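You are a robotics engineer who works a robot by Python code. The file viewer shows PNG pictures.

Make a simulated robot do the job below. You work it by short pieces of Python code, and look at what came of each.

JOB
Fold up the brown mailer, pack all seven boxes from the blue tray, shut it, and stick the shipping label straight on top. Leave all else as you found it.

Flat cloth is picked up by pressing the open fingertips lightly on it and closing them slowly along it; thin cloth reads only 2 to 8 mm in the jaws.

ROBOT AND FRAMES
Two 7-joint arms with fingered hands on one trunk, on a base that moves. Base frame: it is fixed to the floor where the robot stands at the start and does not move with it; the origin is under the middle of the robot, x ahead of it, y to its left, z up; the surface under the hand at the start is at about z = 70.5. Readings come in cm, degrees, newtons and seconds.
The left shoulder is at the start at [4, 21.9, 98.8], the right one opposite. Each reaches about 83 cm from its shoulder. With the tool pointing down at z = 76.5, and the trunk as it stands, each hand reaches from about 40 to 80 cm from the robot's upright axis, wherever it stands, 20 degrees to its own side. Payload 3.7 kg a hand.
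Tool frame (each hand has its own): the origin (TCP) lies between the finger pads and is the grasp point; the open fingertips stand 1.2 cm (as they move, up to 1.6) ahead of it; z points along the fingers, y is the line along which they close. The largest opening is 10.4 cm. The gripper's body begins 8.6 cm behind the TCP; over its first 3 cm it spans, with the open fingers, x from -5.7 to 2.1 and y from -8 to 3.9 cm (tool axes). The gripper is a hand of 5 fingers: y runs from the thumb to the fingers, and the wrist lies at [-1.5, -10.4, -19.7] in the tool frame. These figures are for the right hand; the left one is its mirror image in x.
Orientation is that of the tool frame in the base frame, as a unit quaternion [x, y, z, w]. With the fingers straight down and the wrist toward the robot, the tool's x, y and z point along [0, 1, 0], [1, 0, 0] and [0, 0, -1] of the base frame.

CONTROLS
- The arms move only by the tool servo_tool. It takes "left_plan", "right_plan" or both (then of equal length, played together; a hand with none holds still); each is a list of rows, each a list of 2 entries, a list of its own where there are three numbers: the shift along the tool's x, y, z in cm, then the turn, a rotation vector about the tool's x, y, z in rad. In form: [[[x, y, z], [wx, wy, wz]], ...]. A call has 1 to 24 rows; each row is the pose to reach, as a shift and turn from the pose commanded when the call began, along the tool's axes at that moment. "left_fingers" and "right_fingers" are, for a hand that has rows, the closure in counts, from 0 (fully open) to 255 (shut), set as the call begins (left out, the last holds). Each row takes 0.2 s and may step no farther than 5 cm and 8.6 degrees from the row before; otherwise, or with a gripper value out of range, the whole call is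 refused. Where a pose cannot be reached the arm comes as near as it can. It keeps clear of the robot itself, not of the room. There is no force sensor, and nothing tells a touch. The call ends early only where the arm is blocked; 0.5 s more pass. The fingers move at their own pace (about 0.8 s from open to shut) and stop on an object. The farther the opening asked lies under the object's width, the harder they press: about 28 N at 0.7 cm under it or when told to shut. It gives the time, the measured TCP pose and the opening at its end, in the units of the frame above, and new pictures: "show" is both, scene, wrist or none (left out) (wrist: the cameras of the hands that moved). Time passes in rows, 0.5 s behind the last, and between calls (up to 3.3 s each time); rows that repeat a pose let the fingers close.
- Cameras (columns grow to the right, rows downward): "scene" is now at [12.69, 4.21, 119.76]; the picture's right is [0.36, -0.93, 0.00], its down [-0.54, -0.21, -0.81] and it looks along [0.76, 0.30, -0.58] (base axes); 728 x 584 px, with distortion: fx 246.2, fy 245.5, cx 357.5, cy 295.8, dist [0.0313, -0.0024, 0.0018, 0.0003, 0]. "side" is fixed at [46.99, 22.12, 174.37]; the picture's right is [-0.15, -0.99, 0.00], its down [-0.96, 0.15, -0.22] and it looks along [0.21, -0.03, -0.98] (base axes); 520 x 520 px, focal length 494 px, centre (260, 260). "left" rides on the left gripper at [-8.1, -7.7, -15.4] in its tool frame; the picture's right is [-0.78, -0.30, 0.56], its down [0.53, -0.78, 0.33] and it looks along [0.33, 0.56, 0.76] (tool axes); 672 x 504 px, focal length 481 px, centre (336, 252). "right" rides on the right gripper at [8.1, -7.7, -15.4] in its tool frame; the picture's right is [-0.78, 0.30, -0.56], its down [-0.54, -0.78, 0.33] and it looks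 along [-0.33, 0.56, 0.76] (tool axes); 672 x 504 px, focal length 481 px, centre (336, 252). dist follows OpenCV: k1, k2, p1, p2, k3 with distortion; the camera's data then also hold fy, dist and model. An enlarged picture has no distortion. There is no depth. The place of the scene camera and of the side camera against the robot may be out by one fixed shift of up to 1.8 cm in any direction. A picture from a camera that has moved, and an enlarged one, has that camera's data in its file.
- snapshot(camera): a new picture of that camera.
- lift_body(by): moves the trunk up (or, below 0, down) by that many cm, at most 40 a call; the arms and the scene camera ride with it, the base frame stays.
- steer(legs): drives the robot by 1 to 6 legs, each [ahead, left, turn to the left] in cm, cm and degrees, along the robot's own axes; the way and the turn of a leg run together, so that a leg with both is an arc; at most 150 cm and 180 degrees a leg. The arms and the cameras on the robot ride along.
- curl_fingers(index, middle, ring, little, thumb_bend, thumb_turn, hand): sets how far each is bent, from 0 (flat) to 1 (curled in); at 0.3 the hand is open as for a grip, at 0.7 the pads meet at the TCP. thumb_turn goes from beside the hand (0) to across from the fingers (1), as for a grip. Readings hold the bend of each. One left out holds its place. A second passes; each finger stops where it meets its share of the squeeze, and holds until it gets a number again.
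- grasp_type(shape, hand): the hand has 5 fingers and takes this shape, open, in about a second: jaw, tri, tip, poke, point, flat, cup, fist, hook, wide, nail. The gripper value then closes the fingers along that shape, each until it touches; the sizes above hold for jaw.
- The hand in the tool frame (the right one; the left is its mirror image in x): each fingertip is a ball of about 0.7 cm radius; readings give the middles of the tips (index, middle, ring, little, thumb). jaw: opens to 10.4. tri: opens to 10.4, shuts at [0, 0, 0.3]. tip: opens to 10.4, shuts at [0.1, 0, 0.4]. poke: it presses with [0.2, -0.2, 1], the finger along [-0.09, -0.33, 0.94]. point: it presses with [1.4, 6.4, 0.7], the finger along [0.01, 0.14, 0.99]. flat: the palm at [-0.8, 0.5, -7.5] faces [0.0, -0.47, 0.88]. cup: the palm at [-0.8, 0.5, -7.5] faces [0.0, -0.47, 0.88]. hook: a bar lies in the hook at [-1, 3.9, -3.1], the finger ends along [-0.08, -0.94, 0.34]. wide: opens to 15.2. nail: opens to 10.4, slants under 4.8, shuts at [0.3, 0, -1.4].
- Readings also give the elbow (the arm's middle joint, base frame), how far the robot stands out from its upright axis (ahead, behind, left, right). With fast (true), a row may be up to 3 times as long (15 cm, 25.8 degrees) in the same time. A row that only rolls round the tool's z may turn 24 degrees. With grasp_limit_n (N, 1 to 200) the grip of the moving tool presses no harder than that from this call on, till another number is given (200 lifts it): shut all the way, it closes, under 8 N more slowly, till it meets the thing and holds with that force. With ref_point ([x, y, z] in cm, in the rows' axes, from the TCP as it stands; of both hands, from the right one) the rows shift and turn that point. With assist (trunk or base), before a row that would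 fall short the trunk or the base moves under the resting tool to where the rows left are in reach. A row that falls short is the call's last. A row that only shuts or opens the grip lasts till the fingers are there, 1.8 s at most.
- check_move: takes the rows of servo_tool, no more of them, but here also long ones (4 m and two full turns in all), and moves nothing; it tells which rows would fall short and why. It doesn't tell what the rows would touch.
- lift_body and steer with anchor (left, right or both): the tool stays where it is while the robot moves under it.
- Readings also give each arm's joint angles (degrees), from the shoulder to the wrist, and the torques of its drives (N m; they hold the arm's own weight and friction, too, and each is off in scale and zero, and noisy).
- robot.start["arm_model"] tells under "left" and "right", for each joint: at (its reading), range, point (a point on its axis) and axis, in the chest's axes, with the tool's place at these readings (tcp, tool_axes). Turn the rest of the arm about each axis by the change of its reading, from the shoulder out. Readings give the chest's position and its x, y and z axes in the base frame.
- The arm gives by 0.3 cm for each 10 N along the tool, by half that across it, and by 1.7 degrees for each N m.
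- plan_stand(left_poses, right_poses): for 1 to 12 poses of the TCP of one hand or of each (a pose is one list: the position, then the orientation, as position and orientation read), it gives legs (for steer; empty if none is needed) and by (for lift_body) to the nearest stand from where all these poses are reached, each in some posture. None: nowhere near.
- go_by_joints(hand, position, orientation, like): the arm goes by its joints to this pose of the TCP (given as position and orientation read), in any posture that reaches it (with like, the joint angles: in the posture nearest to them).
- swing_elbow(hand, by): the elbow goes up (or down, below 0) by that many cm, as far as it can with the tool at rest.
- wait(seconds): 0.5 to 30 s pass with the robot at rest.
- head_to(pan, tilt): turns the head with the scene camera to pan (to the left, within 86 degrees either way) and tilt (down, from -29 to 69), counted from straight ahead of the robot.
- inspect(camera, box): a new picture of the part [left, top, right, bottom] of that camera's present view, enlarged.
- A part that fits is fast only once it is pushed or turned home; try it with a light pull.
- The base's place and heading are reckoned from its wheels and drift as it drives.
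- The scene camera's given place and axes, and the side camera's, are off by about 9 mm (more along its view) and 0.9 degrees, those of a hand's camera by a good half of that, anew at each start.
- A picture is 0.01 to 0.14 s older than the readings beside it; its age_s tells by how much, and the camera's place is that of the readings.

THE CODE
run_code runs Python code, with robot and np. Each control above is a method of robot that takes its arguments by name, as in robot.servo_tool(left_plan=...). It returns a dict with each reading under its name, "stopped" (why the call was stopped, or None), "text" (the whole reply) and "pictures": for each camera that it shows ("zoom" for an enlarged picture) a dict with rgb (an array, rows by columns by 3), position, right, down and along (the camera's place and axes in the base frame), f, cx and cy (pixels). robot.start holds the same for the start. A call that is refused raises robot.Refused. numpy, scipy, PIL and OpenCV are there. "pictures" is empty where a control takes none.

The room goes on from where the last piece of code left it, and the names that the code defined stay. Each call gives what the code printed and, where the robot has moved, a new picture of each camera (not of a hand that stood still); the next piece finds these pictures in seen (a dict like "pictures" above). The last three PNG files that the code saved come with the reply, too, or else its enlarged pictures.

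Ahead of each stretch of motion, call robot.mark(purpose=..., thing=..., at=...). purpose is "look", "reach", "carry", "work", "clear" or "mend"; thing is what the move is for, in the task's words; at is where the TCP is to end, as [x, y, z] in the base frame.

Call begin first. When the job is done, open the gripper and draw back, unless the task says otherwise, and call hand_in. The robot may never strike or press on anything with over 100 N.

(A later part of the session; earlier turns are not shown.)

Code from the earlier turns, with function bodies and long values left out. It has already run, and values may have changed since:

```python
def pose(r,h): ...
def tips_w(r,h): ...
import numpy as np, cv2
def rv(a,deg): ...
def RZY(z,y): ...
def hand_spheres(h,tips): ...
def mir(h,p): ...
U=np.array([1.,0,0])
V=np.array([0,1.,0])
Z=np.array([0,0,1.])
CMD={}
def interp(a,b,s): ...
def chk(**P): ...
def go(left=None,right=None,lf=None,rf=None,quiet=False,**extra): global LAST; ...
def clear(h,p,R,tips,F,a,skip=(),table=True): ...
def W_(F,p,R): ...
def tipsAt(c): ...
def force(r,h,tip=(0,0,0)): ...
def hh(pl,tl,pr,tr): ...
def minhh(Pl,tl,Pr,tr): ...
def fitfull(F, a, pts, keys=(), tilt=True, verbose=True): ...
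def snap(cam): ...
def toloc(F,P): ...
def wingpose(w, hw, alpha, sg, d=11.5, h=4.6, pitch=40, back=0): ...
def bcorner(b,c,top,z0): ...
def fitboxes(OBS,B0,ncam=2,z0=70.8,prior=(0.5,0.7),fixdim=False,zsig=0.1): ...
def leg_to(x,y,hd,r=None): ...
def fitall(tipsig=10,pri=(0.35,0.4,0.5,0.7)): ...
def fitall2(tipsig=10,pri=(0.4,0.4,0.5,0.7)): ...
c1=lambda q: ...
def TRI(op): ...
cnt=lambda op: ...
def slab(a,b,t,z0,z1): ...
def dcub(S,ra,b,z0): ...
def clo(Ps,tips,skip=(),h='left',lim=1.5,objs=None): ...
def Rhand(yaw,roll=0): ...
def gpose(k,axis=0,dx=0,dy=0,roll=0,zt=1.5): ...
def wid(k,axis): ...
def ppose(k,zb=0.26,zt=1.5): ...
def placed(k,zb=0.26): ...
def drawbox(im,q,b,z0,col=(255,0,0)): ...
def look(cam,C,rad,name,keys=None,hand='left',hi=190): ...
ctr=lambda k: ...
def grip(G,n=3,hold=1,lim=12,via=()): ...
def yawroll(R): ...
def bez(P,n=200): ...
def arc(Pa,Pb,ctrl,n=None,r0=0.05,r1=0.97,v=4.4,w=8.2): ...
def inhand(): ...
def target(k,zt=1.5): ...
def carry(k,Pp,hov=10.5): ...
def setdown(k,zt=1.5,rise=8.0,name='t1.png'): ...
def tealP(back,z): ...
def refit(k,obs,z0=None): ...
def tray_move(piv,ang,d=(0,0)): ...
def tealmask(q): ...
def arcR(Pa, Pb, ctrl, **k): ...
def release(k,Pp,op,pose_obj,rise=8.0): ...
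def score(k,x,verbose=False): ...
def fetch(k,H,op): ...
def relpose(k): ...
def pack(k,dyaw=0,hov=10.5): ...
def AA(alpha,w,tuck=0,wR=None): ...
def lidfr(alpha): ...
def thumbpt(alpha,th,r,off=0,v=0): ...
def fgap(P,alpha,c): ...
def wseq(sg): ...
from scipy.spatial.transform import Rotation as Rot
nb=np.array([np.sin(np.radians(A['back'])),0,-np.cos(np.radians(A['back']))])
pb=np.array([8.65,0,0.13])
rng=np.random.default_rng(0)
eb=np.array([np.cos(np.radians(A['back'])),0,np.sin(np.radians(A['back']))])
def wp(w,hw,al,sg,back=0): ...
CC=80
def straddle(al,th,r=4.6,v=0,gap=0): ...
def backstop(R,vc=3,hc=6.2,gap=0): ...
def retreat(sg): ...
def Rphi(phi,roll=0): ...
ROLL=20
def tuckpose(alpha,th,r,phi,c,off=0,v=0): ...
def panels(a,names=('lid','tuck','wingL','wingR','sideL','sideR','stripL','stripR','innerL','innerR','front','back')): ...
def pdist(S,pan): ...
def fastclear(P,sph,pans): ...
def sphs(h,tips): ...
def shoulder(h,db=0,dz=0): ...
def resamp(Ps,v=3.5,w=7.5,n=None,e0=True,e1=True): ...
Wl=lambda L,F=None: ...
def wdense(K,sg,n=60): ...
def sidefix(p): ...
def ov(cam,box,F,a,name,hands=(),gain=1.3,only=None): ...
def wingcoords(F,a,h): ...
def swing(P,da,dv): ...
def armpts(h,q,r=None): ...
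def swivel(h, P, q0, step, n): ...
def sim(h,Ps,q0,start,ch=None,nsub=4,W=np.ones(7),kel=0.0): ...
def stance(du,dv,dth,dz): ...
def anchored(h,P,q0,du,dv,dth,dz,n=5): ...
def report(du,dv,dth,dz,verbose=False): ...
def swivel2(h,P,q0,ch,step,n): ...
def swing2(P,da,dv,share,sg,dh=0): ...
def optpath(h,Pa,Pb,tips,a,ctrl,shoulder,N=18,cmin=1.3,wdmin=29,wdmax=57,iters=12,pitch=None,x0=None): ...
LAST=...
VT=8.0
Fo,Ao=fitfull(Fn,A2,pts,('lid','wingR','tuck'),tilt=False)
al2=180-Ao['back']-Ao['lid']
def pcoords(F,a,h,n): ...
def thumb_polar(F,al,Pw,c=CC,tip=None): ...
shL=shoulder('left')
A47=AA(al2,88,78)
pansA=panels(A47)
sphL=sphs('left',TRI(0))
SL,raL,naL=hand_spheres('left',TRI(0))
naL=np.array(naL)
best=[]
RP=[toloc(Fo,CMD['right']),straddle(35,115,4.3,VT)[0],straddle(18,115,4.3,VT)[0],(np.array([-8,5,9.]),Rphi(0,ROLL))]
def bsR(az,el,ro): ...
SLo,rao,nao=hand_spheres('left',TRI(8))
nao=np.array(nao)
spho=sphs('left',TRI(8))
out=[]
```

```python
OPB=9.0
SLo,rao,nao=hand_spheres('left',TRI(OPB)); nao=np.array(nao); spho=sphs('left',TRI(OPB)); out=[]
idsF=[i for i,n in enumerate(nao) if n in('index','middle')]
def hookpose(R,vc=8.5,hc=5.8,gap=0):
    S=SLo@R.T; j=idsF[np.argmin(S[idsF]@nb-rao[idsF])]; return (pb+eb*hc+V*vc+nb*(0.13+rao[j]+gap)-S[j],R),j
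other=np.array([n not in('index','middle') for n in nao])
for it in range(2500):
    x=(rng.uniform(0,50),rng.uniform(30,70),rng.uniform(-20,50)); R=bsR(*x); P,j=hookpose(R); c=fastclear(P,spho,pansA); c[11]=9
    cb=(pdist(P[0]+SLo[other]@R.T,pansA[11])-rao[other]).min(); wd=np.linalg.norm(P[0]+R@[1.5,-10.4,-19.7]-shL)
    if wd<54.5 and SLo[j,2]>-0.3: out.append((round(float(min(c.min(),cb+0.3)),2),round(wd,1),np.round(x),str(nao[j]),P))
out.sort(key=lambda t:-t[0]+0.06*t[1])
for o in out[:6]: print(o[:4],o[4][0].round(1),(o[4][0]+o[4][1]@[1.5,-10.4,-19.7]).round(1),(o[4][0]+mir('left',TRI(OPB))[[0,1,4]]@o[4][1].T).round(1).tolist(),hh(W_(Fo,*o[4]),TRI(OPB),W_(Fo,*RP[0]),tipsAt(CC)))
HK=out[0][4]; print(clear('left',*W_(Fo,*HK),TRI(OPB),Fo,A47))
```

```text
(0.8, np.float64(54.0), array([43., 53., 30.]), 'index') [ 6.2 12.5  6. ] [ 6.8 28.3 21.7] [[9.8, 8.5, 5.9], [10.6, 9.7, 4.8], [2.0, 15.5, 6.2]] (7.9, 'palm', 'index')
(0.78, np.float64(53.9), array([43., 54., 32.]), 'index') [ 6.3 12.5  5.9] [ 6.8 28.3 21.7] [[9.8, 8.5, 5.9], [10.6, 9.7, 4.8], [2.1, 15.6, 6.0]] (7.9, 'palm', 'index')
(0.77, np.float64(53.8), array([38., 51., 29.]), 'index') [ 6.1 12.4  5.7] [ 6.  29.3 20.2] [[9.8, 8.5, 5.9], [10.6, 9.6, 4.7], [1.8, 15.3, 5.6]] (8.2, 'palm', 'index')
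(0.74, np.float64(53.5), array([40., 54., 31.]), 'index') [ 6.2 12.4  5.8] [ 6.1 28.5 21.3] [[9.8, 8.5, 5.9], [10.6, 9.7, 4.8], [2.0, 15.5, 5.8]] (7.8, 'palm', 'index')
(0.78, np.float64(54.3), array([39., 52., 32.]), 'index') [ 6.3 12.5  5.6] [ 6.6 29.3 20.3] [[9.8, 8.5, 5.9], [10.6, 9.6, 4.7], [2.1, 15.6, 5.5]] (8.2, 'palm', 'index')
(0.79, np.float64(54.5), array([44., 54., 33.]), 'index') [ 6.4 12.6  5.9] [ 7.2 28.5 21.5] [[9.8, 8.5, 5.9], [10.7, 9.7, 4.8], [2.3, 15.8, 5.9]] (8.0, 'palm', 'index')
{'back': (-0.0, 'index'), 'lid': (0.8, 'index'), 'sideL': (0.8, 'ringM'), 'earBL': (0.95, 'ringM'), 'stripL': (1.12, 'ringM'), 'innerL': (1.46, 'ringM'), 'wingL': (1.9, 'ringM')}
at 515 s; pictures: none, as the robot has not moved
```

```python
aL=toloc(Fo,pose(LAST,'left')); HKpre=(HK[0]+[1.5,4.2,2.0],HK[1]); OPR=3.0
print(clear('left',*W_(Fo,*aL),TRI(OPR),Fo,AA(al2,88,85)))
PL=optpath('left',aL,HKpre,TRI(OPR),AA(al2,88,85),[(-6,12,10),(-5,19,10),(0,21,10),(6,19,9)],shL,wdmin=28,wdmax=58,pitch=([0,0.15,0.55,1],[-3,0,13,15]),cmin=1.5,iters=14)
print(np.array([np.r_[P[0],P[0]+P[1]@[1.5,-10.4,-19.7]] for P in PL[::8]+PL[-1:]]).round(1))
Ll=Wl([PL[0]]+resamp(PL,v=3.0,w=7.8),Fo); print(len(Ll))
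out=sim('left',Ll,LAST['left_joint angles'],CMD['left'],nsub=2); print(np.array([np.r_[a,b] for a,b in out[::2]]).round(0))
print(minhh(Ll,TRI(OPR),[CMD['right']],tipsAt(CC)))
print([ (round(float(fastclear(toloc(Fo,P),sphs('left',TRI(OPR)),panels(AA(al2,88,85))).min()),1)) for P in Ll])
```

```text
{'wingL': (0.23, 'thumb'), 'sideL': (1.92, 'little'), 'stripL': (1.92, 'little'), 'tuck': (2.02, 'thumbMC'), 'earFL': (2.28, 'little'), 'front': (2.34, 'little'), 'innerL': (2.34, 'little')}
left cost 7.5 clear {'lid': 1.45, 'wingL': 0.23, 'sideL': 0.36, 'stripL': 0.42, 'innerL': 1.0, 'back': 0.66} wd 29.2 55.5 len 15.5
[[ -2.2  13.5  13.3 -24.    9.4  10.9]
 [ -3.1  13.1  12.3 -25.4  13.1  12.2]
 [ -3.3  13.6  11.7 -25.1  17.5  14.5]
 [ -2.9  14.6  11.2 -23.2  21.8  17.2]
 [ -2.   15.7  10.8 -19.9  25.6  19.8]
 [ -0.6  16.6  10.5 -15.6  28.6  21.9]
 [  1.   17.2  10.1 -10.8  30.8  23.3]
 [  2.8  17.4   9.6  -5.7  32.1  24.1]
 [  4.6  17.3   9.   -0.7  32.8  24.2]
 [  6.4  17.    8.5   4.2  32.9  24. ]
 [  7.7  16.7   8.    8.3  32.5  23.7]]
17
[[  17.   32.  -64.  116.  -66.  -91.  158.   68.   97.   81.]
 [  17.   39.  -66.  122.  -60.  -84.  154.   70.  100.   83.]
 [  20.   51.  -66.  129.  -46.  -72.  149.   73.  103.   88.]
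 [  27.   62.  -66.  131.  -29.  -57.  143.   76.  105.   93.]
 [  39.   69.  -69.  126.   -6.  -39.  128.   77.  106.   98.]
 [  61.   70.  -84.  116.   32.  -23.   94.   79.  105.  102.]
 [  88.   63. -111.   99.  105.  -17.   25.   81.  100.  106.]
 [  78.   53.  -95.   78.  129.  -40.  -10.   82.   95.  103.]
 [  76.   42.  -91.   57.  134.  -58.  -24.   81.   89.  102.]]
(3.7, 'thumbP', 'thumb', 0)
[0.2, 0.4, 0.5, 0.4, 0.3, 0.5, 0.8, 1.4, 1.9, 2.4, 3.0, 2.8, 2.4, 1.9, 1.2, 0.6, 0.4]
at 515 s; pictures: none, as the robot has not moved
```

```python
OPR=3.8; A85=AA(al2,88,85)
aL2=(aL[0]+[0,-0.4,0],aL[1])
MID=(np.array([-1.5,18.8,11.5]),rv(U,-6)@PL[38][1]); print(clear('left',*W_(Fo,*MID),TRI(OPR),Fo,A85),clear('left',*W_(Fo,*MID),TRI(OPB),Fo,A85),(MID[1]@[1.5,-10.4,-19.7]).round(1))
PLa=optpath('left',aL2,MID,TRI(OPR),A85,[(-6,12,11),(-6.5,16,11),(-4,18,11)],shL,wdmin=28,wdmax=58,pitch=([0,0.2,1],[-3,0,13]),cmin=1.3,iters=14,N=14)
print(np.array([np.r_[P[0],P[0]+P[1]@[1.5,-10.4,-19.7]] for P in PLa[::10]+PLa[-1:]]).round(1))
Ll=Wl([aL2]+resamp(PLa,v=2.5,w=7.5),Fo); print(len(Ll))
print([ (round(float(fastclear(toloc(Fo,P),sphs('left',TRI(OPR)),panels(A85)).min()),1)) for P in Ll])
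L2=Wl([interp(MID,HKpre,s) for s in np.linspace(0,1,8)[1:]]+[HK],Fo)
out=sim('left',Ll+L2,LAST['left_joint angles'],CMD['left'],nsub=2); print(np.array([np.r_[a,b] for a,b in out[::2]]).round(0))
```

```text
{} {} [-15.7  12.6   9.6]
left cost 3.9 clear {'tuck': 1.92, 'wingL': 1.0, 'sideL': 1.37, 'stripL': 1.35, 'innerL': 1.35} wd 28.2 35.8 len 8.7
[[ -2.2  13.1  13.3 -24.    9.   10.9]
 [ -3.   12.9  12.4 -25.3  11.4  11.5]
 [ -3.6  13.1  11.7 -25.8  14.1  12.7]
 [ -3.8  13.6  11.3 -25.6  17.1  14.4]
 [ -3.7  14.5  11.1 -24.6  20.   16.7]
 [ -3.3  15.5  11.  -22.8  22.9  19. ]
 [ -2.8  16.6  11.1 -20.6  25.7  21. ]
 [ -2.1  17.8  11.3 -18.5  28.6  21.8]
 [ -1.5  18.8  11.5 -17.2  31.4  21.1]]
11
[1.0, 1.1, 1.1, 1.2, 1.2, 1.3, 1.4, 1.7, 2.6, 4.0, 4.6]
[[  17.   31.  -65.  116.  -67.  -91.  158.   67.   96.   81.]
 [  17.   38.  -66.  122.  -60.  -85.  155.   69.   99.   83.]
 [  19.   49.  -66.  129.  -47.  -75.  150.   72.  103.   87.]
 [  25.   60.  -64.  133.  -28.  -63.  144.   75.  105.   92.]
 [  35.   70.  -65.  130.   -5.  -45.  132.   77.  107.   98.]
 [  37.   76.  -65.  122.   -1.  -23.  129.   77.  109.  100.]
 [  81.   71. -108.  109.   48.   -6.   84.   80.  104.  105.]
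 [ 114.   42. -161.   92.   56.   25.   94.   81.   91.  116.]
 [ 109.   26. -169.   71.   45.   46.  109.   79.   82.  115.]
 [ 104.   18. -168.   64.   43.   49.  112.   78.   78.  113.]]
at 515 s; pictures: none, as the robot has not moved
```

```python
MID=(np.array([-1.0,19.0,11.0]),rv(Z,58)@rv(U,4)@HK[1]); print(clear('left',*W_(Fo,*MID),TRI(OPR),Fo,A85),clear('left',*W_(Fo,*MID),TRI(OPB),Fo,A85),(MID[1]@[1.5,-10.4,-19.7]).round(1),np.degrees(Rot.from_matrix(aL2[1].T@MID[1]).magnitude()))
PLa=optpath('left',aL2,MID,TRI(OPR),A85,[(-6,12,11),(-6.5,16,11),(-4,18,11)],shL,wdmin=27.5,wdmax=58,pitch=([0,0.2,1],[-3,0,16]),cmin=1.3,iters=14,N=14)
print(np.array([np.r_[P[0],P[0]+P[1]@[1.5,-10.4,-19.7]] for P in PLa[::10]+PLa[-1:]]).round(1))
Ll=Wl([aL2]+resamp(PLa,v=2.5,w=7.5),Fo); print(len(Ll))
print([ (round(float(fastclear(toloc(Fo,P),sphs('left',TRI(OPR)),panels(A85)).min()),1)) for P in Ll],minhh(Ll,TRI(OPR),[CMD['right']],tipsAt(CC)))
L2=Wl([interp(MID,HKpre,s) for s in np.linspace(0,1,8)[1:]]+[HK],Fo)
out=sim('left',Ll+L2,LAST['left_joint angles'],CMD['left'],nsub=2); print(np.array([np.r_[a,b] for a,b in out[::2]]).round(0))
```

```text
{} {} [-12.2   8.3  16.8] 71.73520729186583
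left cost 3.6 clear {'tuck': 1.92, 'wingL': 1.0, 'sideL': 1.3, 'stripL': 1.29, 'innerL': 1.3} wd 27.5 35.8 len 9.2
[[ -2.2  13.1  13.3 -24.    9.   10.9]
 [ -3.2  12.9  12.2 -25.5  11.4  12.7]
 [ -3.7  13.3  11.5 -25.8  14.2  14.7]
 [ -3.8  14.   11.  -25.1  17.   16.9]
 [ -3.6  14.9  10.8 -23.7  19.6  19.2]
 [ -3.1  15.9  10.7 -21.6  22.   21.6]
 [ -2.4  17.   10.8 -19.1  24.1  23.9]
 [ -1.7  18.   10.9 -16.2  25.9  26. ]
 [ -1.   19.   11.  -13.2  27.3  27.8]]
12
[1.0, 1.1, 1.1, 1.2, 1.2, 1.3, 1.3, 1.5, 2.3, 3.1, 4.1, 4.6] (3.4, 'thumbP', 'thumb', 0)
[[ 17.  31. -65. 116. -67. -91. 158.  67.  96.  81.]
 [ 17.  37. -65. 123. -58. -87. 152.  69.  99.  82.]
 [ 19.  46. -63. 131. -41. -80. 146.  72. 102.  86.]
 [ 24.  56. -60. 134. -19. -70. 139.  75. 104.  91.]
 [ 34.  65. -59. 132.   7. -60. 126.  77. 105.  96.]
 [ 46.  68. -61. 125.  37. -56. 103.  79. 105.  99.]
 [ 51.  66. -63. 116.  53. -49.  83.  79. 104.  99.]
 [ 56.  62. -65. 101.  79. -43.  46.  80. 101.  99.]
 [ 58.  52. -63.  82. 101. -51.  10.  80.  96.  97.]
 [ 62.  39. -61.  57. 110. -68. -17.  80.  89.  96.]]
at 515 s; pictures: none, as the robot has not moved
```

```python
c0=toloc(Fo,CMD['right']); Pe,phie=straddle(al2,86,4.3,VT,0.3); print(phie)
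Lr=[]
for s in (0.5,1.0):
    R=interp(c0,Pe,s)[1]; Lr.append((thumbpt(al2,112+(86-112)*s,4.3,0,VT)-R@tipsAt(CC)[4],R))
Lr=Wl(Lr,Fo)
res=chk(left=Ll)
if 'every row' in res['text']:
    robot.mark(purpose='reach',thing="mailer's back corner, to steady it",at=list(np.round(W_(Fo,*HK)[0],1)))
    r=go(right=Lr,quiet=True); print(force(r,'left')[0].round(1),force(r,'right')[0].round(1),(pose(r,'left')[0]-CMD['left'][0]).round(2))
    r=go(left=Ll,lf=cnt(OPR),quiet=True); print(r['stopped'],r['left_joint angles'],r['left_elbow'],r['right_fingertips'])
    print((pose(r,'left')[0]-Ll[-1][0]).round(2),(pose(r,'right')[0]-Lr[-1][0]).round(2),force(r,'left')[0].round(1),force(r,'right')[0].round(1))
    A2=AA(al2,88,78); zs=ov('scene',[320,220,490,365],Fo,A2,'b1.png',('left','right')); zd_=ov('side',[5,190,215,370],Fo,A2,'b2.png',('left','right')); zl=ov('left',[0,0,672,504],Fo,A2,'b3.png',('left','right'))
```

```text
-4.540292625920271
every row is in reach
left fingertips at the last pose, as now bent (base frame): [[79.5, 59.7, 81.8], [79.7, 61.7, 81.1], [82.0, 65.9, 85.7], [82.3, 67.2, 85.5], [78.4, 61.2, 81.5]]
TEXT: ["right joints allow a turn about the tool's z of: [130.0, -50.0]"]
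[-4.6  4.9 -3. ] [-6.5  0.   8.5] [0.07 0.11 0.09]
TEXT: ["left joints allow a turn about the tool's z of: [40.0, -110.0]"]
None [47.8, 67.1, -59.1, 122.5, 44.8, -56.7, 96.3] [78.61, 104.46, 98.86] [[0.6, 3.99, 0.36], [-1.03, 4.03, 0.44], [-2.73, 4.29, -0.05], [-4.28, 3.8, -1.21], [0.01, -4.46, 0.32]]
[-0.04  0.1   0.13] [-0.14  0.37 -0.02] [ 0.7 -2.3 -3.3] [-6.7 -0.3  8.5]
at 519 s; pictures: scene, right, left, side, b1.png, b2.png, b3.png
```

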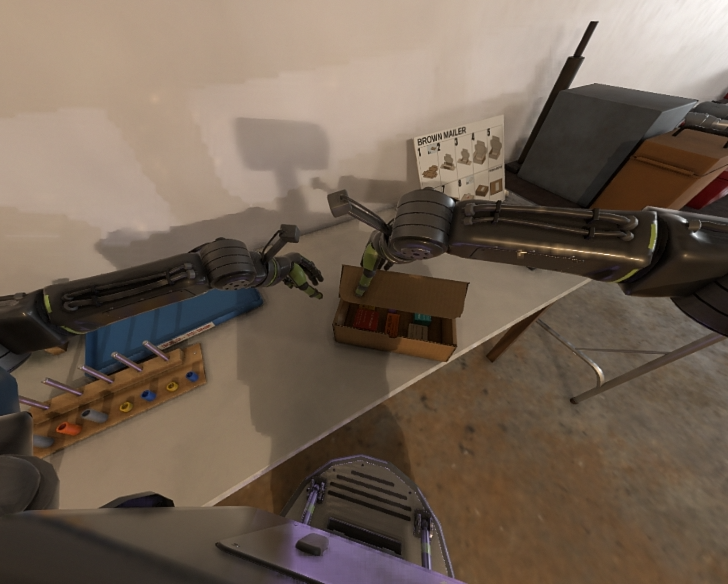

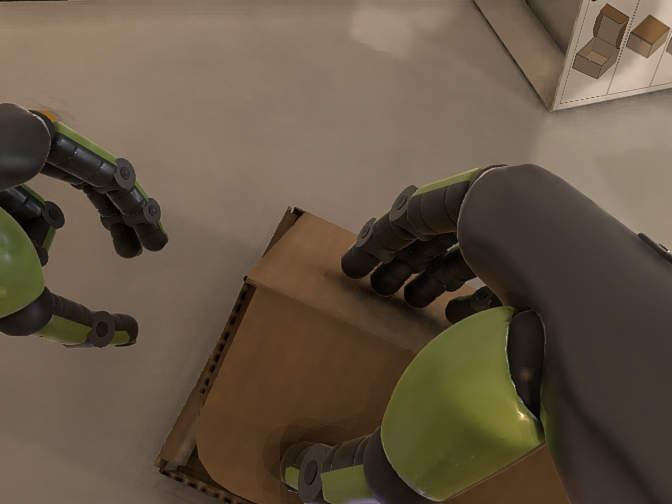

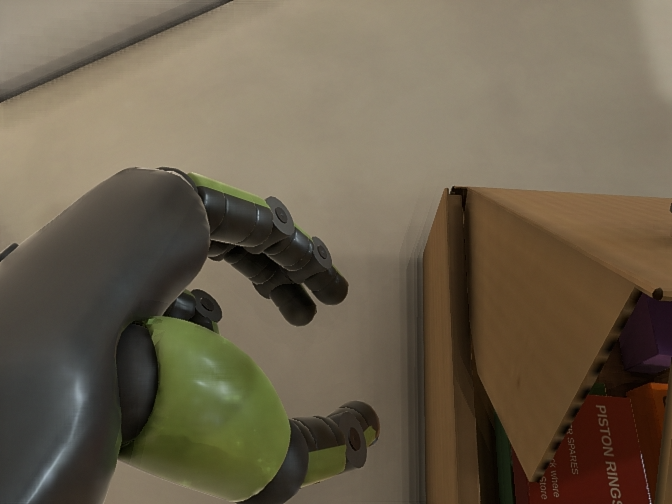

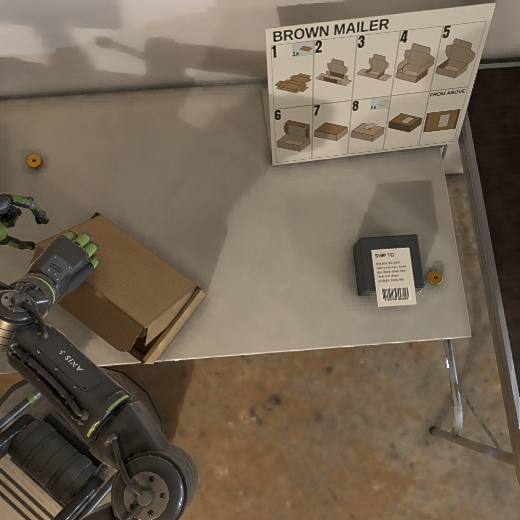

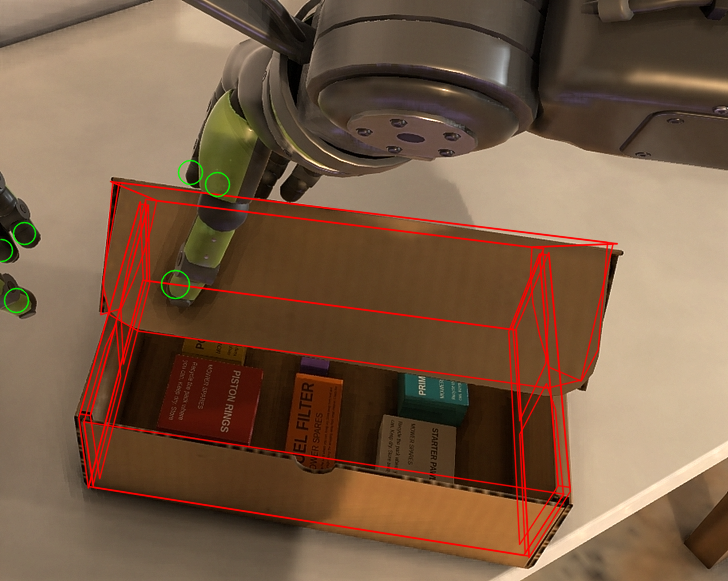

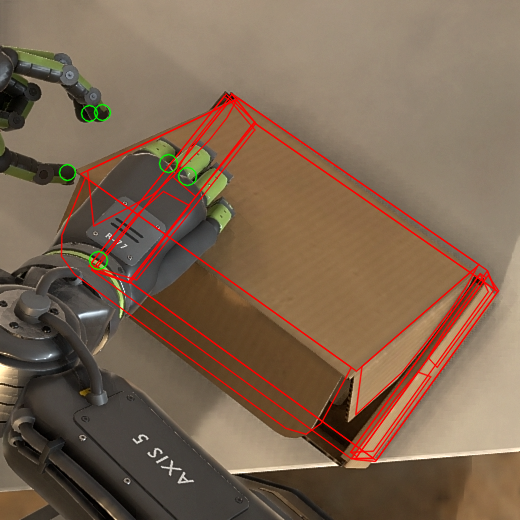

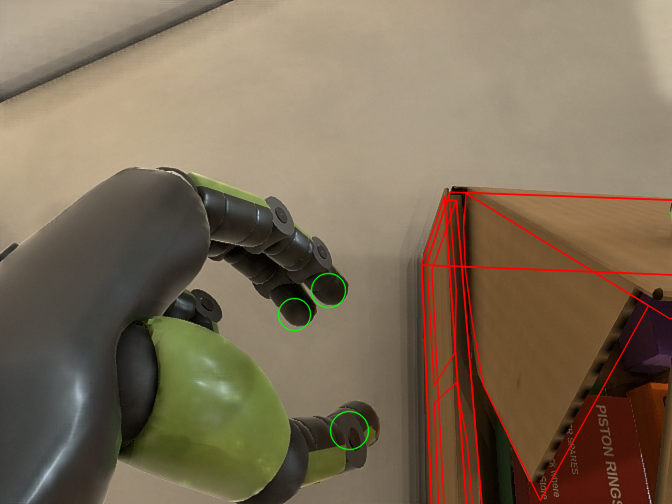

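```python
zr=snap('right')
pts=[(zl,'sideL',(8.75,21.25),(446,188)),(zl,'sideL',(8.75,13.35),(423,256)),(zl,'lid',(16.55,12.25),(467,189)),(zl,'lid',(33.65,12.25),(657,292)),(zl,'wingL',(30.5,19.2),(536,483)),
(zs,'sideL',(-8.75,21.25),(77,416)),(zs,'sideL',(-8.75,13.35),(88,487)),(zs,'sideR',(-8.75,-21.25),(572,504)),(zs,'sideR',(-8.75,-13.35),(533,568)),(zs,'lid',(33.65,12.25),(113,180)),(zs,'lid',(33.65,-12.25),(620,252)),(zs,'tuck',(40.9,-9.7),(553,394)),(zs,'wingR',(30.5,-19.2),(585,388)),
(zd_,'sideR',(-8.75,-21.25),(367,468)),(zd_,'sideR',(8.75,-21.25),(494,291)),(zd_,'lid',(33.65,-12.25),(348,373)),(zd_,'tuck',(40.9,-9.7),(283,432)),
(zr,'lid',(16.55,12.25),(304,212)),(zr,'lid',(33.65,12.25),(246,280)),(zr,'sideL',(-8.75,21.25),(155,465))]
Fp,Ap=fitfull(Fo,A2,pts,('lid','wingL','wingR','tuck'),tilt=False); al3=180-Ap['back']-Ap['lid']; print(al3,Fo.l(Fp.o))
_=fitfull(Fo,A2,pts,('lid','wingL','wingR','tuck','back'),tilt=True)
Fi=Fp; print(thumb_polar(Fp,al3,CMD['right']),thumb_polar(Fp,al3,pose(LAST,'right'),tip=np.array(LAST['right_fingertips'][4])),pcoords(Fp,Ap,'right','lid')[:4])
cLm=toloc(Fp,CMD['left']); HKg,_=hookpose(HK[1],gap=0.0)
PLb=optpath('left',cLm,HKg,TRI(OPB),AA(al3,88,78),[(4,20,10),(9.5,17,7.5)],shoulder('left'),wdmin=27.5,wdmax=57,pitch=([0,1],[15,15]),cmin=1.5,iters=12,N=14)
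print(np.array([np.r_[P[0],P[0]+P[1]@[1.5,-10.4,-19.7]] for P in PLb[::10]+PLb[-1:]]).round(1))
Ll=Wl(resamp(PLb,v=2.5,w=7.5),Fp); print([ (round(float(fastclear(toloc(Fp,P),spho,panels(AA(al3,88,78))).min()),1)) for P in Ll],minhh(Ll,TRI(OPB),[CMD['right']],tipsAt(CC)))
print(np.array([np.r_[a,b] for a,b in sim('left',Ll,LAST['left_joint angles'],CMD['left'],nsub=2)[::2]]).round(0))
```

```text
{'x': 67.19, 'y': 46.25, 'th': -44.87, 'lid': 45.44, 'wingL': 86.87, 'wingR': 86.61, 'tuck': 78.64} res [0.32 0.39 0.22 0.3  0.32 0.05 0.09 0.22 0.33 0.1  0.13 0.34 0.02 1.38
 0.66 0.31 0.14 0.27 0.21 0.36]
47.308345013374584 [-0.21 -0.13  0.  ]
{'x': 67.18, 'y': 46.23, 'th': -44.85, 'z': -0.12, 'roll': -0.03, 'pitch': -0.38, 'lid': 47.86, 'wingL': 87.76, 'wingR': 86.01, 'tuck': 76.09, 'back': 85.05} res [0.41 0.42 0.19 0.27 0.13 0.1  0.03 0.21 0.35 0.03 0.09 0.32 0.04 1.35
 0.61 0.45 0.13 0.36 0.26 0.37]
(86.5, 4.39, 7.97) (84.2, 4.86, 8.14) [[-4.73  8.97 -1.13]
 [-5.21  7.46 -0.74]
 [-5.52  5.7  -0.87]
 [-4.81  3.84 -0.99]]
left cost 3.0 clear {'lid': 0.8, 'wingL': 1.7, 'sideL': 0.8, 'stripL': 1.12, 'innerL': 1.46, 'back': 0.0} wd 33.1 54.4 len 13.4
[[ -1.3  19.1  11.  -13.7  27.1  27.8]
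 [  0.6  19.   10.5 -10.7  28.7  27.1]
 [  2.4  18.7   9.9  -7.7  29.9  26.4]
 [  3.9  18.2   9.3  -4.6  30.7  25.6]
 [  5.3  17.4   8.6  -1.7  31.   24.8]
 [  6.2  16.4   7.9   1.   31.   24. ]
 [  6.7  15.2   7.2   3.5  30.5  23.2]
 [  6.7  13.8   6.5   5.5  29.5  22.4]
 [  6.2  12.5   6.    6.8  28.3  21.7]]
[4.2, 4.3, 3.8, 2.5, 1.6, 1.3, 1.2, 0.6, -0.0] (6.4, 'cam', 'cam', 0)
[[ 49.  66. -60. 119.  48. -53.  90.  79. 104.  99.]
 [ 53.  61. -63. 103.  70. -45.  58.  80. 101.  98.]
 [ 56.  52. -63.  86.  90. -47.  25.  80.  97.  97.]
 [ 58.  43. -61.  71. 102. -56.   0.  80.  91.  95.]
 [ 59.  36. -60.  62. 106. -64. -13.  79.  88.  95.]]
at 519 s; pictures: none, as the robot has not moved
```

```python
off=Fp.R@np.array([0.15,0.1,0]); Ll=[(P[0]+off*(i+1)/len(Ll),P[1]) for i,P in enumerate(Ll)]
res=chk(left=Ll)
if 'every row' in res['text']:
    robot.mark(purpose='reach',thing="mailer's back corner, to steady it",at=list(np.round(Ll[-1][0],1)))
    r=go(left=Ll,lf=cnt(OPB),grasp_limit_n=200,quiet=True); print(r['stopped'],r['left_joint angles'],r['left_elbow'],r['left_fingertips'])
    print((pose(r,'left')[0]-Ll[-1][0]).round(2),force(r,'left')[0].round(1),force(r,'right')[0].round(1), Fp.l(tips_w(r,'left')).round(1).tolist())
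    zs=ov('scene',[300,210,490,365],Fp,Ap,'b1.png',('left','right')); zd_=ov('side',[40,170,150,280],Fp,Ap,'b2.png',('left','right')); zl=ov('left',[0,0,672,504],Fp,Ap,'b3.png',('left','right'))
```

```text
every row is in reach
left fingertips at the last pose, as now bent (base frame): [[79.9, 48.0, 76.6], [81.3, 48.3, 75.5], [85.8, 51.9, 79.6], [87.0, 52.1, 79.5], [80.0, 53.4, 76.5]]
TEXT: ["left joints allow a turn about the tool's z of: [30.0, -120.0]"]
None [59.1, 36.3, -59.6, 62.4, 105.5, -64.6, -12.9] [78.79, 87.82, 94.62] [[-0.92, 5.24, 0.38], [0.94, 5.2, 0.36], [2.49, -0.7, -5.56], [3.57, -0.75, -6.2], [0.0, -5.27, 0.28]]
[-0.08  0.08  0.23] [-1.5 -1.9 -2.7] [-6.5 -0.2  8.1] [[9.8, 8.6, 6.1], [10.6, 9.8, 5.0], [9.2, 17.0, 9.3], [9.9, 18.0, 9.2], [2.0, 15.7, 6.4]]
at 521 s; pictures: scene, left, side, b1.png, b2.png, b3.png
```

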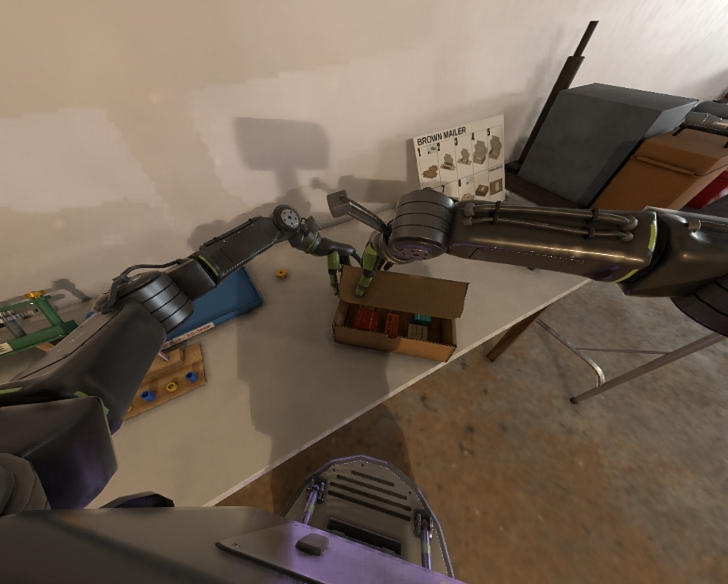

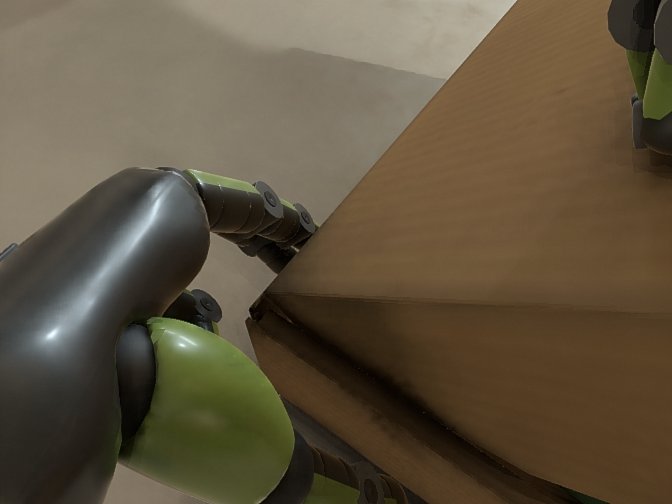

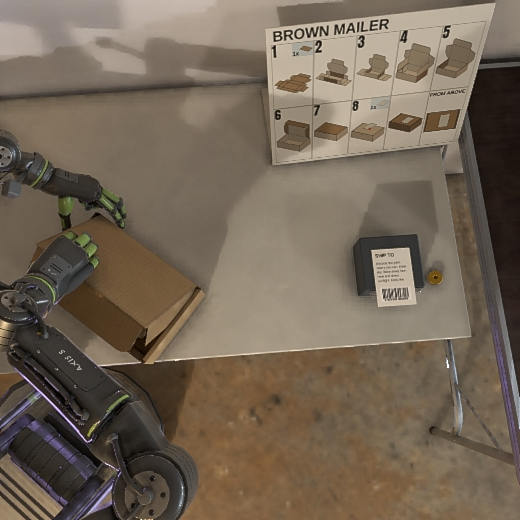

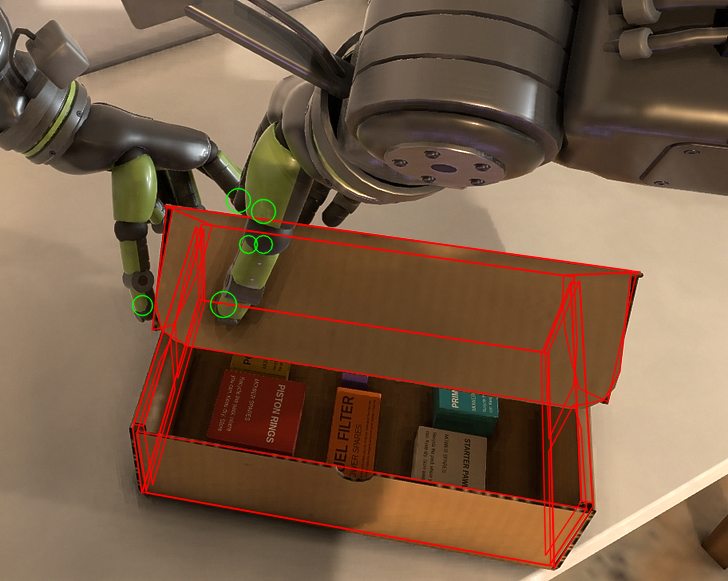

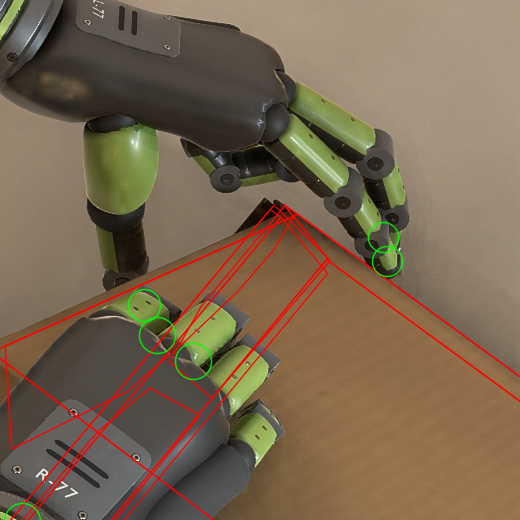

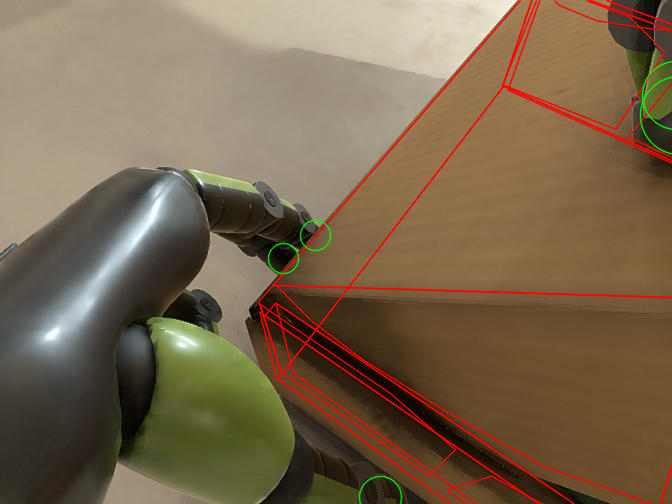

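```python
c0=toloc(Fp,CMD['right']); K=[(46.8,94,4.3),(45.3,105,4.1),(43,114,3.9),(39.5,120,3.8),(35,122,3.7),(30.5,122,3.7),(28,122,3.7)]
S_=[straddle(a,t,r_,VT,0.1) for a,t,r_ in K]; print([round(s[1],1) for s in S_])
Lr=Wl([s[0] for s in S_],Fp); hk=CMD['left']; Ll=[(hk[0]+Fp.R@[-x,0,0],hk[1]) for x in (0.1,0.25,0.4,0.5,0.55,0.55,0.55)]
print(clear('right',*Lr[-1],tipsAt(CC),Fp,AA(29,87,105)),minhh(Ll,TRI(OPB),Lr,tipsAt(CC)),np.degrees(Rot.from_matrix(c0[1].T@S_[0][0][1]).magnitude()))
res=chk(left=Ll,right=Lr)
if 'every row' in res['text']:
    robot.mark(purpose='work',thing='shut the mailer, flap inside the front wall',at=list(np.round(Lr[-1][0],1)))
    r=go(left=Ll,right=Lr,quiet=True); print(r['stopped'],r['right_joint angles'],r['left_fingertips'],r['right_fingertips'])
    print((pose(r,'left')[0]-Ll[-1][0]).round(2),(pose(r,'right')[0]-Lr[-1][0]).round(2),force(r,'left')[0].round(1),force(r,'right')[0].round(1))
    A2=AA(29,87,105); zs=ov('scene',[310,235,480,370],Fp,A2,'b1.png',('left','right')); zd_=ov('side',[5,190,215,380],Fp,A2,'b2.png',('left','right')); zr=ov('right',[0,0,672,504],Fp,A2,'b3.png',('right',))
```

```text
[-5.1, -5.0, -4.8, -2.8, 0.7, 5.2, 7.7]
{'tuck': (-0.77, 'thumb'), 'lid': (-0.05, 'ring')} (7.5, 'palm', 'index', 3) 1.5125077435307022
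every row is in reach
left fingertips at the last pose, as now bent (base frame): [[79.8, 45.8, 76.4], [81.3, 46.1, 75.3], [85.4, 52.3, 79.6], [86.6, 52.5, 79.5], [79.3, 56.4, 76.7]]
right fingertips at the last pose, as now bent (base frame): [[74.3, 51.5, 84.0], [73.3, 50.2, 83.5], [72.2, 49.0, 83.3], [70.6, 48.0, 83.9], [67.9, 57.0, 82.8]]
TEXT: ["left joints allow a turn about the tool's z of: [40.0, -130.0]", "right joints allow a turn about the tool's z of: [100.0, -230.0]"]
None [87.3, 13.1, -100.9, 108.9, 33.8, -70.9, 113.0] [[-0.96, 5.42, 0.38], [0.94, 5.2, 0.36], [2.49, -0.7, -5.56], [3.57, -0.75, -6.2], [0.0, -5.27, 0.28]] [[0.6, 3.99, 0.36], [-1.11, 4.26, 0.39], [-2.7, 4.29, 0.0], [-4.28, 3.8, -1.21], [0.05, -4.77, 0.21]]
[0.17 0.13 0.1 ] [-0.17  0.37  0.48] [ 2.4 -5.3 -2.3] [-10.6   2.7  14.6]
at 523 s; pictures: scene, right, left, side, b1.png, b2.png, b3.png
```

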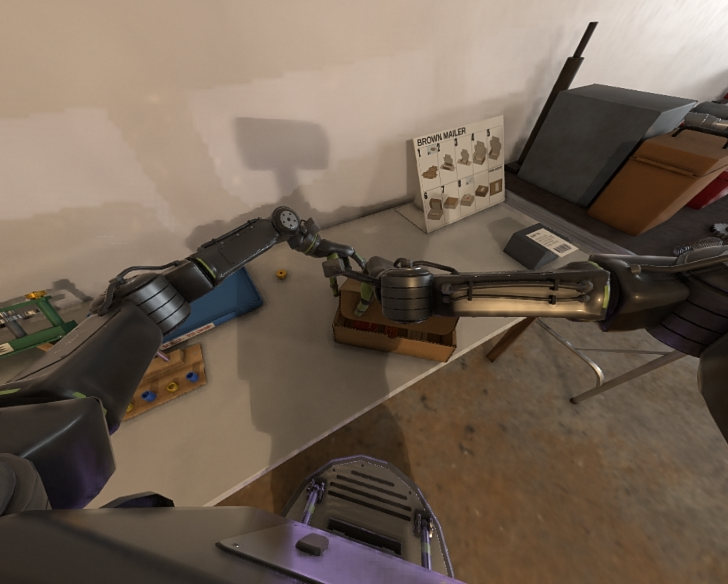

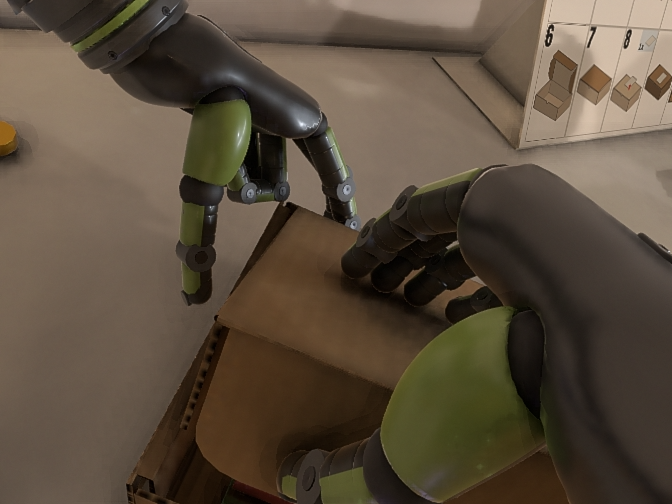

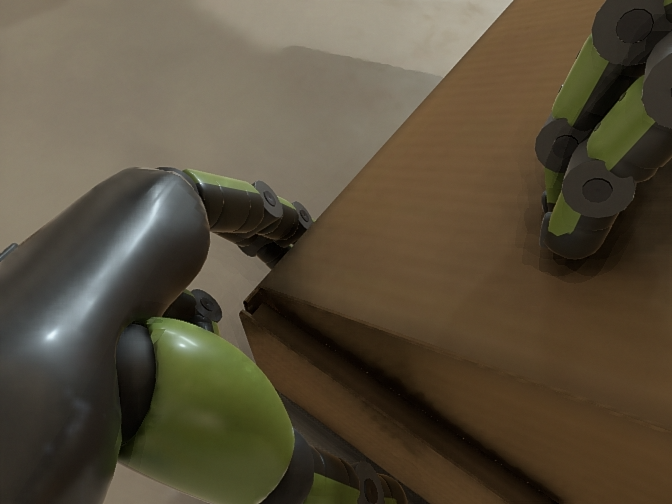

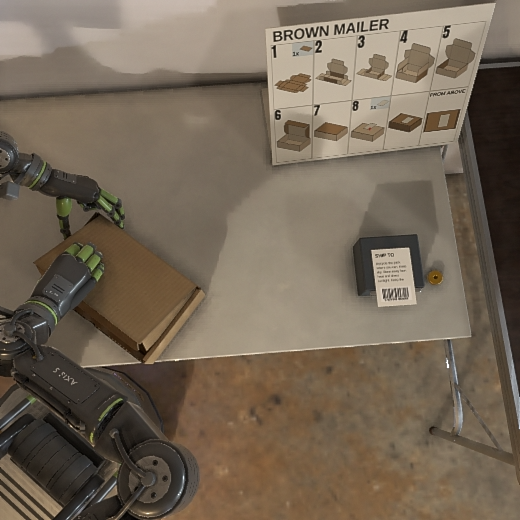

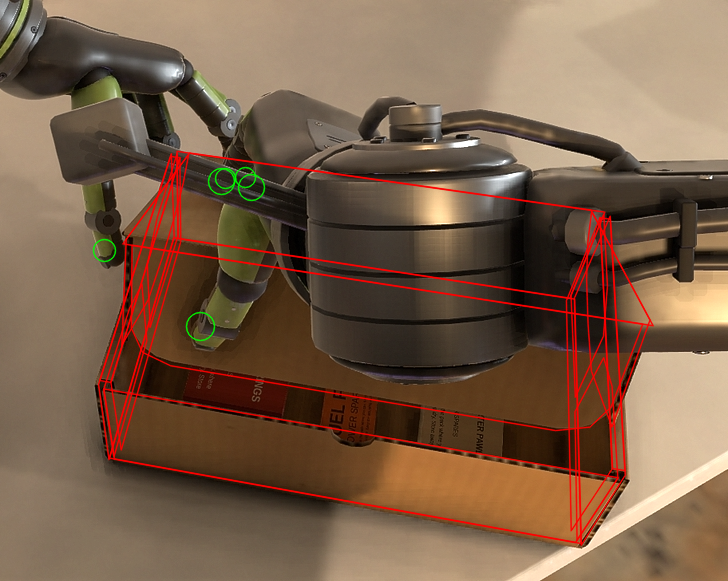

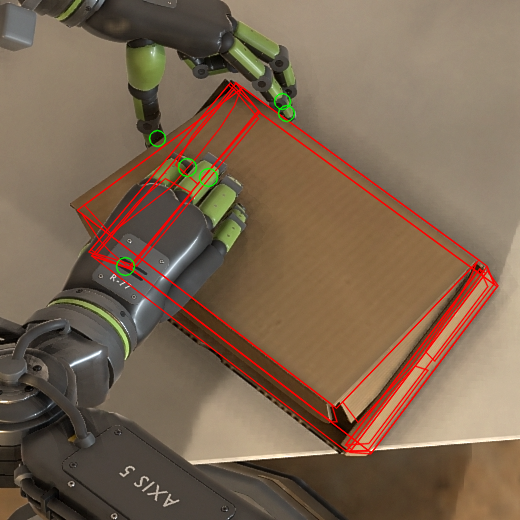

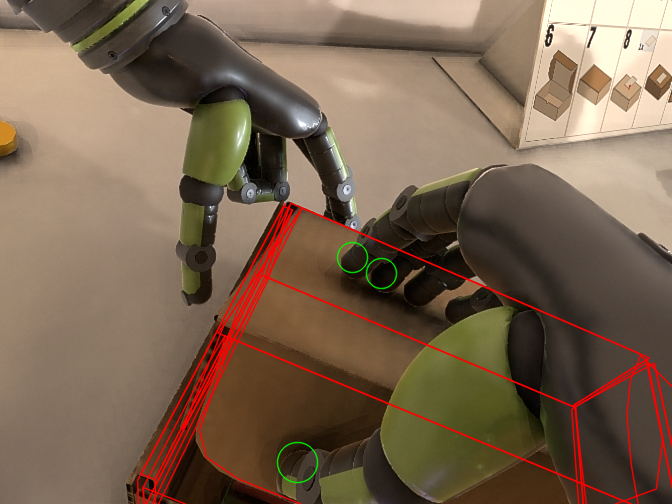

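```python
def fingpose(al,s,phi,v):
    H,e1,n=lidfr(al); R=Rphi(phi,ROLL); T=tipsAt(CC)[:3]@R.T; j=(T@n).argmax()
    return H+(17.1-s)*e1-0.83*n+V*v-T[j],R
cR=toloc(Fp,CMD['right']); print(fgap(cR,28,CC),thumb_polar(Fp,30,pose(LAST,'right'),tip=np.array(LAST['right_fingertips'][4])),Fp.l(tips_w(LAST,'right')).round(1).tolist())
rows_=[swing(cR,d,0) for d in (2.5,6.5,10)]; als=[25.5,21.5,18]
s0=fgap(cR,28,CC)[1][2]; v0=(cR[0]+cR[1]@tipsAt(CC)[2])[1]; print(s0,v0)
for al,s,phi,v in [(15.8,s0-1.2,14,v0),(12.5,s0-2.9,8,v0-0.5),(8,s0-4.3,2.5,v0-1.3),(3,3.3,-1,v0-2),(-2,3.0,-2,v0-2.4),(-5,3.0,-2,v0-2.5)]:
    rows_.append(fingpose(al,s,phi,v)); als.append(al)
for al,P in zip(als,rows_):
    a=max(al+2,-1); th=105 if al>17 else min(97,90+a*0.6); Pd=(P[0]+[-0.3,0,0.35],P[1])
    print(al,P[0].round(1),'thumb',(Pd[0]+P[1]@tipsAt(CC)[4]).round(1),{k_:v for k_,v in clear('right',*W_(Fp,*Pd),tipsAt(CC),Fp,AA(a,88,th)).items() if v[0]<1.2})
Lr=Wl(rows_,Fp); hk2=CMD['left']; Ll=[(hk2[0]+Fp.R@[x,0,0],hk2[1]) for x in (0,0,0,0.3,0.55,0.55,0.55,0.55,0.55)]
print(np.array([np.r_[a,b] for a,b in sim('right',Lr,LAST['right_joint angles'],CMD['right'],nsub=2)[::2]]).round(0))
res=chk(left=Ll,right=Lr)
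```

```text
(array([0.72, 0.19, 0.1 ]), array([8.2, 8.6, 8.8])) (108.5, 4.11, 8.14) [[1.2, 8.8, 14.0], [1.6, 7.2, 13.5], [1.7, 5.6, 13.3], [1.1, 3.7, 13.8], [-7.4, 8.1, 12.7]]
8.8 5.3192071422311145
25.5 [-2.6  7.9 12.6] thumb [-7.1  8.  12. ] {'tuck': (-0.74, 'thumb'), 'lid': (-0.02, 'ring')}
21.5 [-2.8  7.9 11.8] thumb [-7.3  8.  10.8] {'tuck': (-0.76, 'thumb'), 'lid': (0.01, 'ring')}
18 [-3.   7.9 11. ] thumb [-7.4  8.   9.9] {'tuck': (-0.78, 'thumb'), 'lid': (0.03, 'ring')}
15.8 [-4.4  7.9 11.3] thumb [-8.8  8.  10.4] {'lid': (-0.09, 'ring'), 'tuck': (0.19, 'thumb')}
12.5 [-6.2  7.4 11.6] thumb [-10.8   7.5  11.1] {'lid': (-0.13, 'ring')}
8 [-7.7  6.6 11.4] thumb [-12.4   6.7  11.3] {'lid': (-0.15, 'ring')}
3 [-9.1  5.9 10.6] thumb [-13.7   6.   10.8] {'lid': (-0.16, 'ring')}
-2 [-9.4  5.5  9.5] thumb [-14.1   5.6   9.7] {'lid': (-0.14, 'ring')}
-5 [-9.4  5.4  8.7] thumb [-14.1   5.5   9. ] {'lid': (-0.63, 'ring')}
[[  86.   13. -102.  109.   30.  -71.  115.   36.   37.  105.]
 [  83.   12. -106.  111.   17.  -75.  120.   36.   37.  103.]
 [  84.   14. -103.  115.   29.  -75.  118.   35.   36.  104.]
 [  84.   17. -101.  118.   38.  -74.  116.   34.   36.  104.]
 [  82.   18. -103.  117.   36.  -72.  116.   33.   35.  103.]]
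every row is in reach
left fingertips at the last pose, as now bent (base frame): [[80.2, 45.3, 76.4], [81.7, 45.7, 75.3], [85.8, 51.9, 79.6], [87.0, 52.1, 79.5], [79.7, 56.0, 76.7]]
right fingertips at the last pose, as now bent (base frame): [[67.5, 54.7, 79.0], [66.6, 53.3, 78.4], [65.4, 52.2, 78.2], [63.8, 51.2, 78.8], [60.8, 60.4, 79.2]]
at 523 s; pictures: scene, side
```

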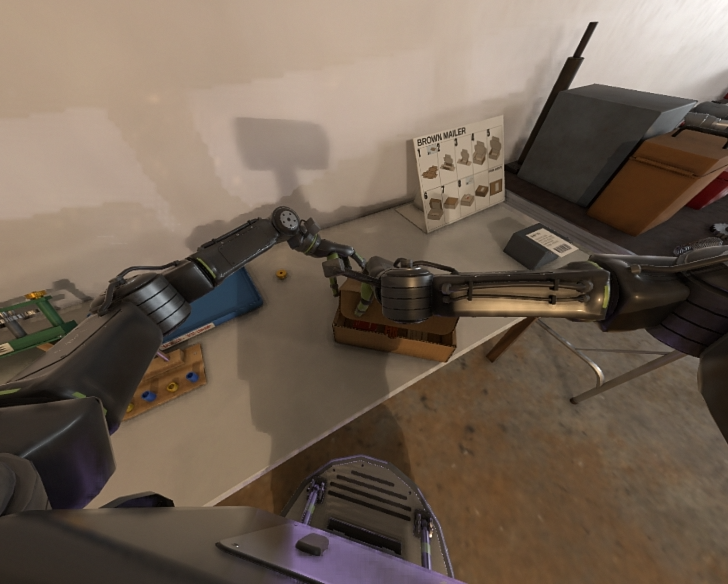

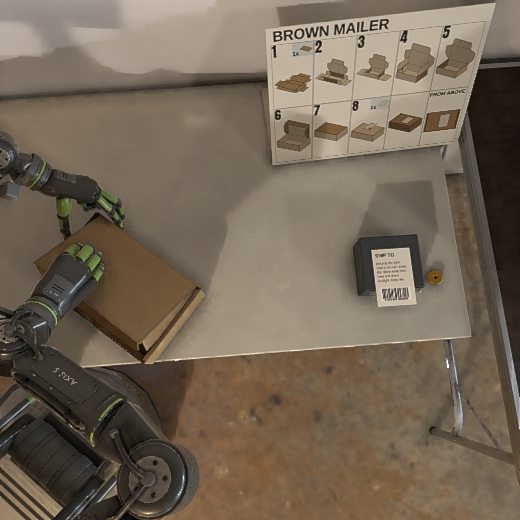

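```python
rows_=[swing(cR,d,0) for d in (2.5,6.5,10.5,13.5)]; als=[25.5,21.5,17.5,14.5]
for al,s,phi,v in [(12.8,s0-1.3,16,v0),(10,s0-3.0,9.5,v0-0.5),(6,s0-4.4,3.5,v0-1.3),(1.5,3.4,-0.5,v0-2),(-2.5,3.0,-2,v0-2.4),(-5,3.0,-2,v0-2.5)]:
    rows_.append(fingpose(al,s,phi,v)); als.append(al)
for al,P in zip(als,rows_):
    a=max(al+2,-1); th=105 if al>14 else min(97,90+a*0.6); Pd=(P[0]+[-0.3,0,0.35],P[1])
    print(al,'thumb',(Pd[0]+P[1]@tipsAt(CC)[4]).round(1),{k_:v for k_,v in clear('right',*W_(Fp,*Pd),tipsAt(CC),Fp,AA(a,88,th)).items() if v[0]<1.2})
Lr=Wl(rows_,Fp); Ll=[(hk2[0]+Fp.R@[x,0,0],hk2[1]) for x in (0,0,0,0,0.3,0.55,0.55,0.55,0.55,0.55)]
res=chk(left=Ll,right=Lr)
if 'every row' in res['text']:
    robot.mark(purpose='work',thing='shut the mailer, flap inside the front wall',at=list(np.round(Lr[-1][0],1)))
    r=go(left=Ll,right=Lr,quiet=True); print(r['stopped'],r['right_joint angles'],r['left_fingertips'],r['right_fingertips'])
    print((pose(r,'left')[0]-Ll[-1][0]).round(2),(pose(r,'right')[0]-Lr[-1][0]).round(2),force(r,'left')[0].round(1),force(r,'right')[0].round(1),Fp.l(tips_w(r,'right')).round(2).tolist())
    A2=AA(0,88,90); zs=ov('scene',[310,235,480,370],Fp,A2,'b1.png',('left','right'),only=('lid','front')); zd_=ov('side',[5,190,215,380],Fp,A2,'b2.png',('left','right'),only=('lid','front')); zl=ov('left',[0,0,672,504],Fp,A2,'b3.png',('right',),only=('lid','front'))
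```

```text
25.5 thumb [-7.1  8.  12. ] {'tuck': (-0.74, 'thumb'), 'lid': (-0.02, 'ring')}
21.5 thumb [-7.3  8.  10.8] {'tuck': (-0.76, 'thumb'), 'lid': (0.01, 'ring')}
17.5 thumb [-7.5  8.   9.7] {'tuck': (-0.78, 'thumb'), 'lid': (0.03, 'ring')}
14.5 thumb [-7.5  8.   8.9] {'tuck': (-0.8, 'thumb'), 'lid': (0.05, 'ring'), 'front': (0.86, 'thumb')}
12.8 thumb [-9.   8.   9.6] {'lid': (-0.07, 'ring'), 'tuck': (0.32, 'thumb'), 'front': (0.9, 'thumb')}
10 thumb [-11.    7.5  10.4] {'lid': (-0.11, 'ring')}
6 thumb [-12.6   6.7  10.7] {'lid': (-0.14, 'ring')}
1.5 thumb [-13.7   6.   10.4] {'lid': (-0.15, 'ring')}
-2.5 thumb [-14.1   5.6   9.6] {'lid': (-0.14, 'ring')}
-5 thumb [-14.1   5.5   9. ] {'lid': (-0.63, 'ring')}
every row is in reach
left fingertips at the last pose, as now bent (base frame): [[80.2, 45.3, 76.4], [81.7, 45.7, 75.3], [85.8, 51.9, 79.6], [87.0, 52.1, 79.5], [79.7, 56.0, 76.7]]
right fingertips at the last pose, as now bent (base frame): [[67.5, 54.7, 79.0], [66.6, 53.3, 78.4], [65.4, 52.2, 78.2], [63.8, 51.2, 78.8], [60.8, 60.4, 79.2]]
TEXT: ["left joints allow a turn about the tool's z of: [30.0, -120.0]", "right joints allow a turn about the tool's z of: [90.0, -310.0]"]
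None [82.5, 17.5, -102.2, 118.8, 35.0, -74.1, 116.6] [[-0.95, 5.11, 0.37], [0.94, 5.2, 0.36], [2.49, -0.7, -5.56], [3.57, -0.75, -6.2], [0.0, -5.27, 0.28]] [[0.59, 4.33, 0.45], [-1.11, 4.26, 0.39], [-2.69, 4.42, -0.14], [-4.15, 4.33, -1.25], [-0.01, -4.36, 0.35]]
[-0.21  0.24 -0.09] [0.13 0.2  0.76] [-2.  -1.7 -3.6] [-4.6 -0.9 21.5] [[-5.15, 6.4, 9.24], [-5.21, 4.78, 8.73], [-5.03, 3.11, 8.69], [-5.11, 1.36, 9.24], [-13.84, 5.72, 9.16]]
at 525 s; pictures: scene, right, side, b1.png, b2.png, b3.png
```

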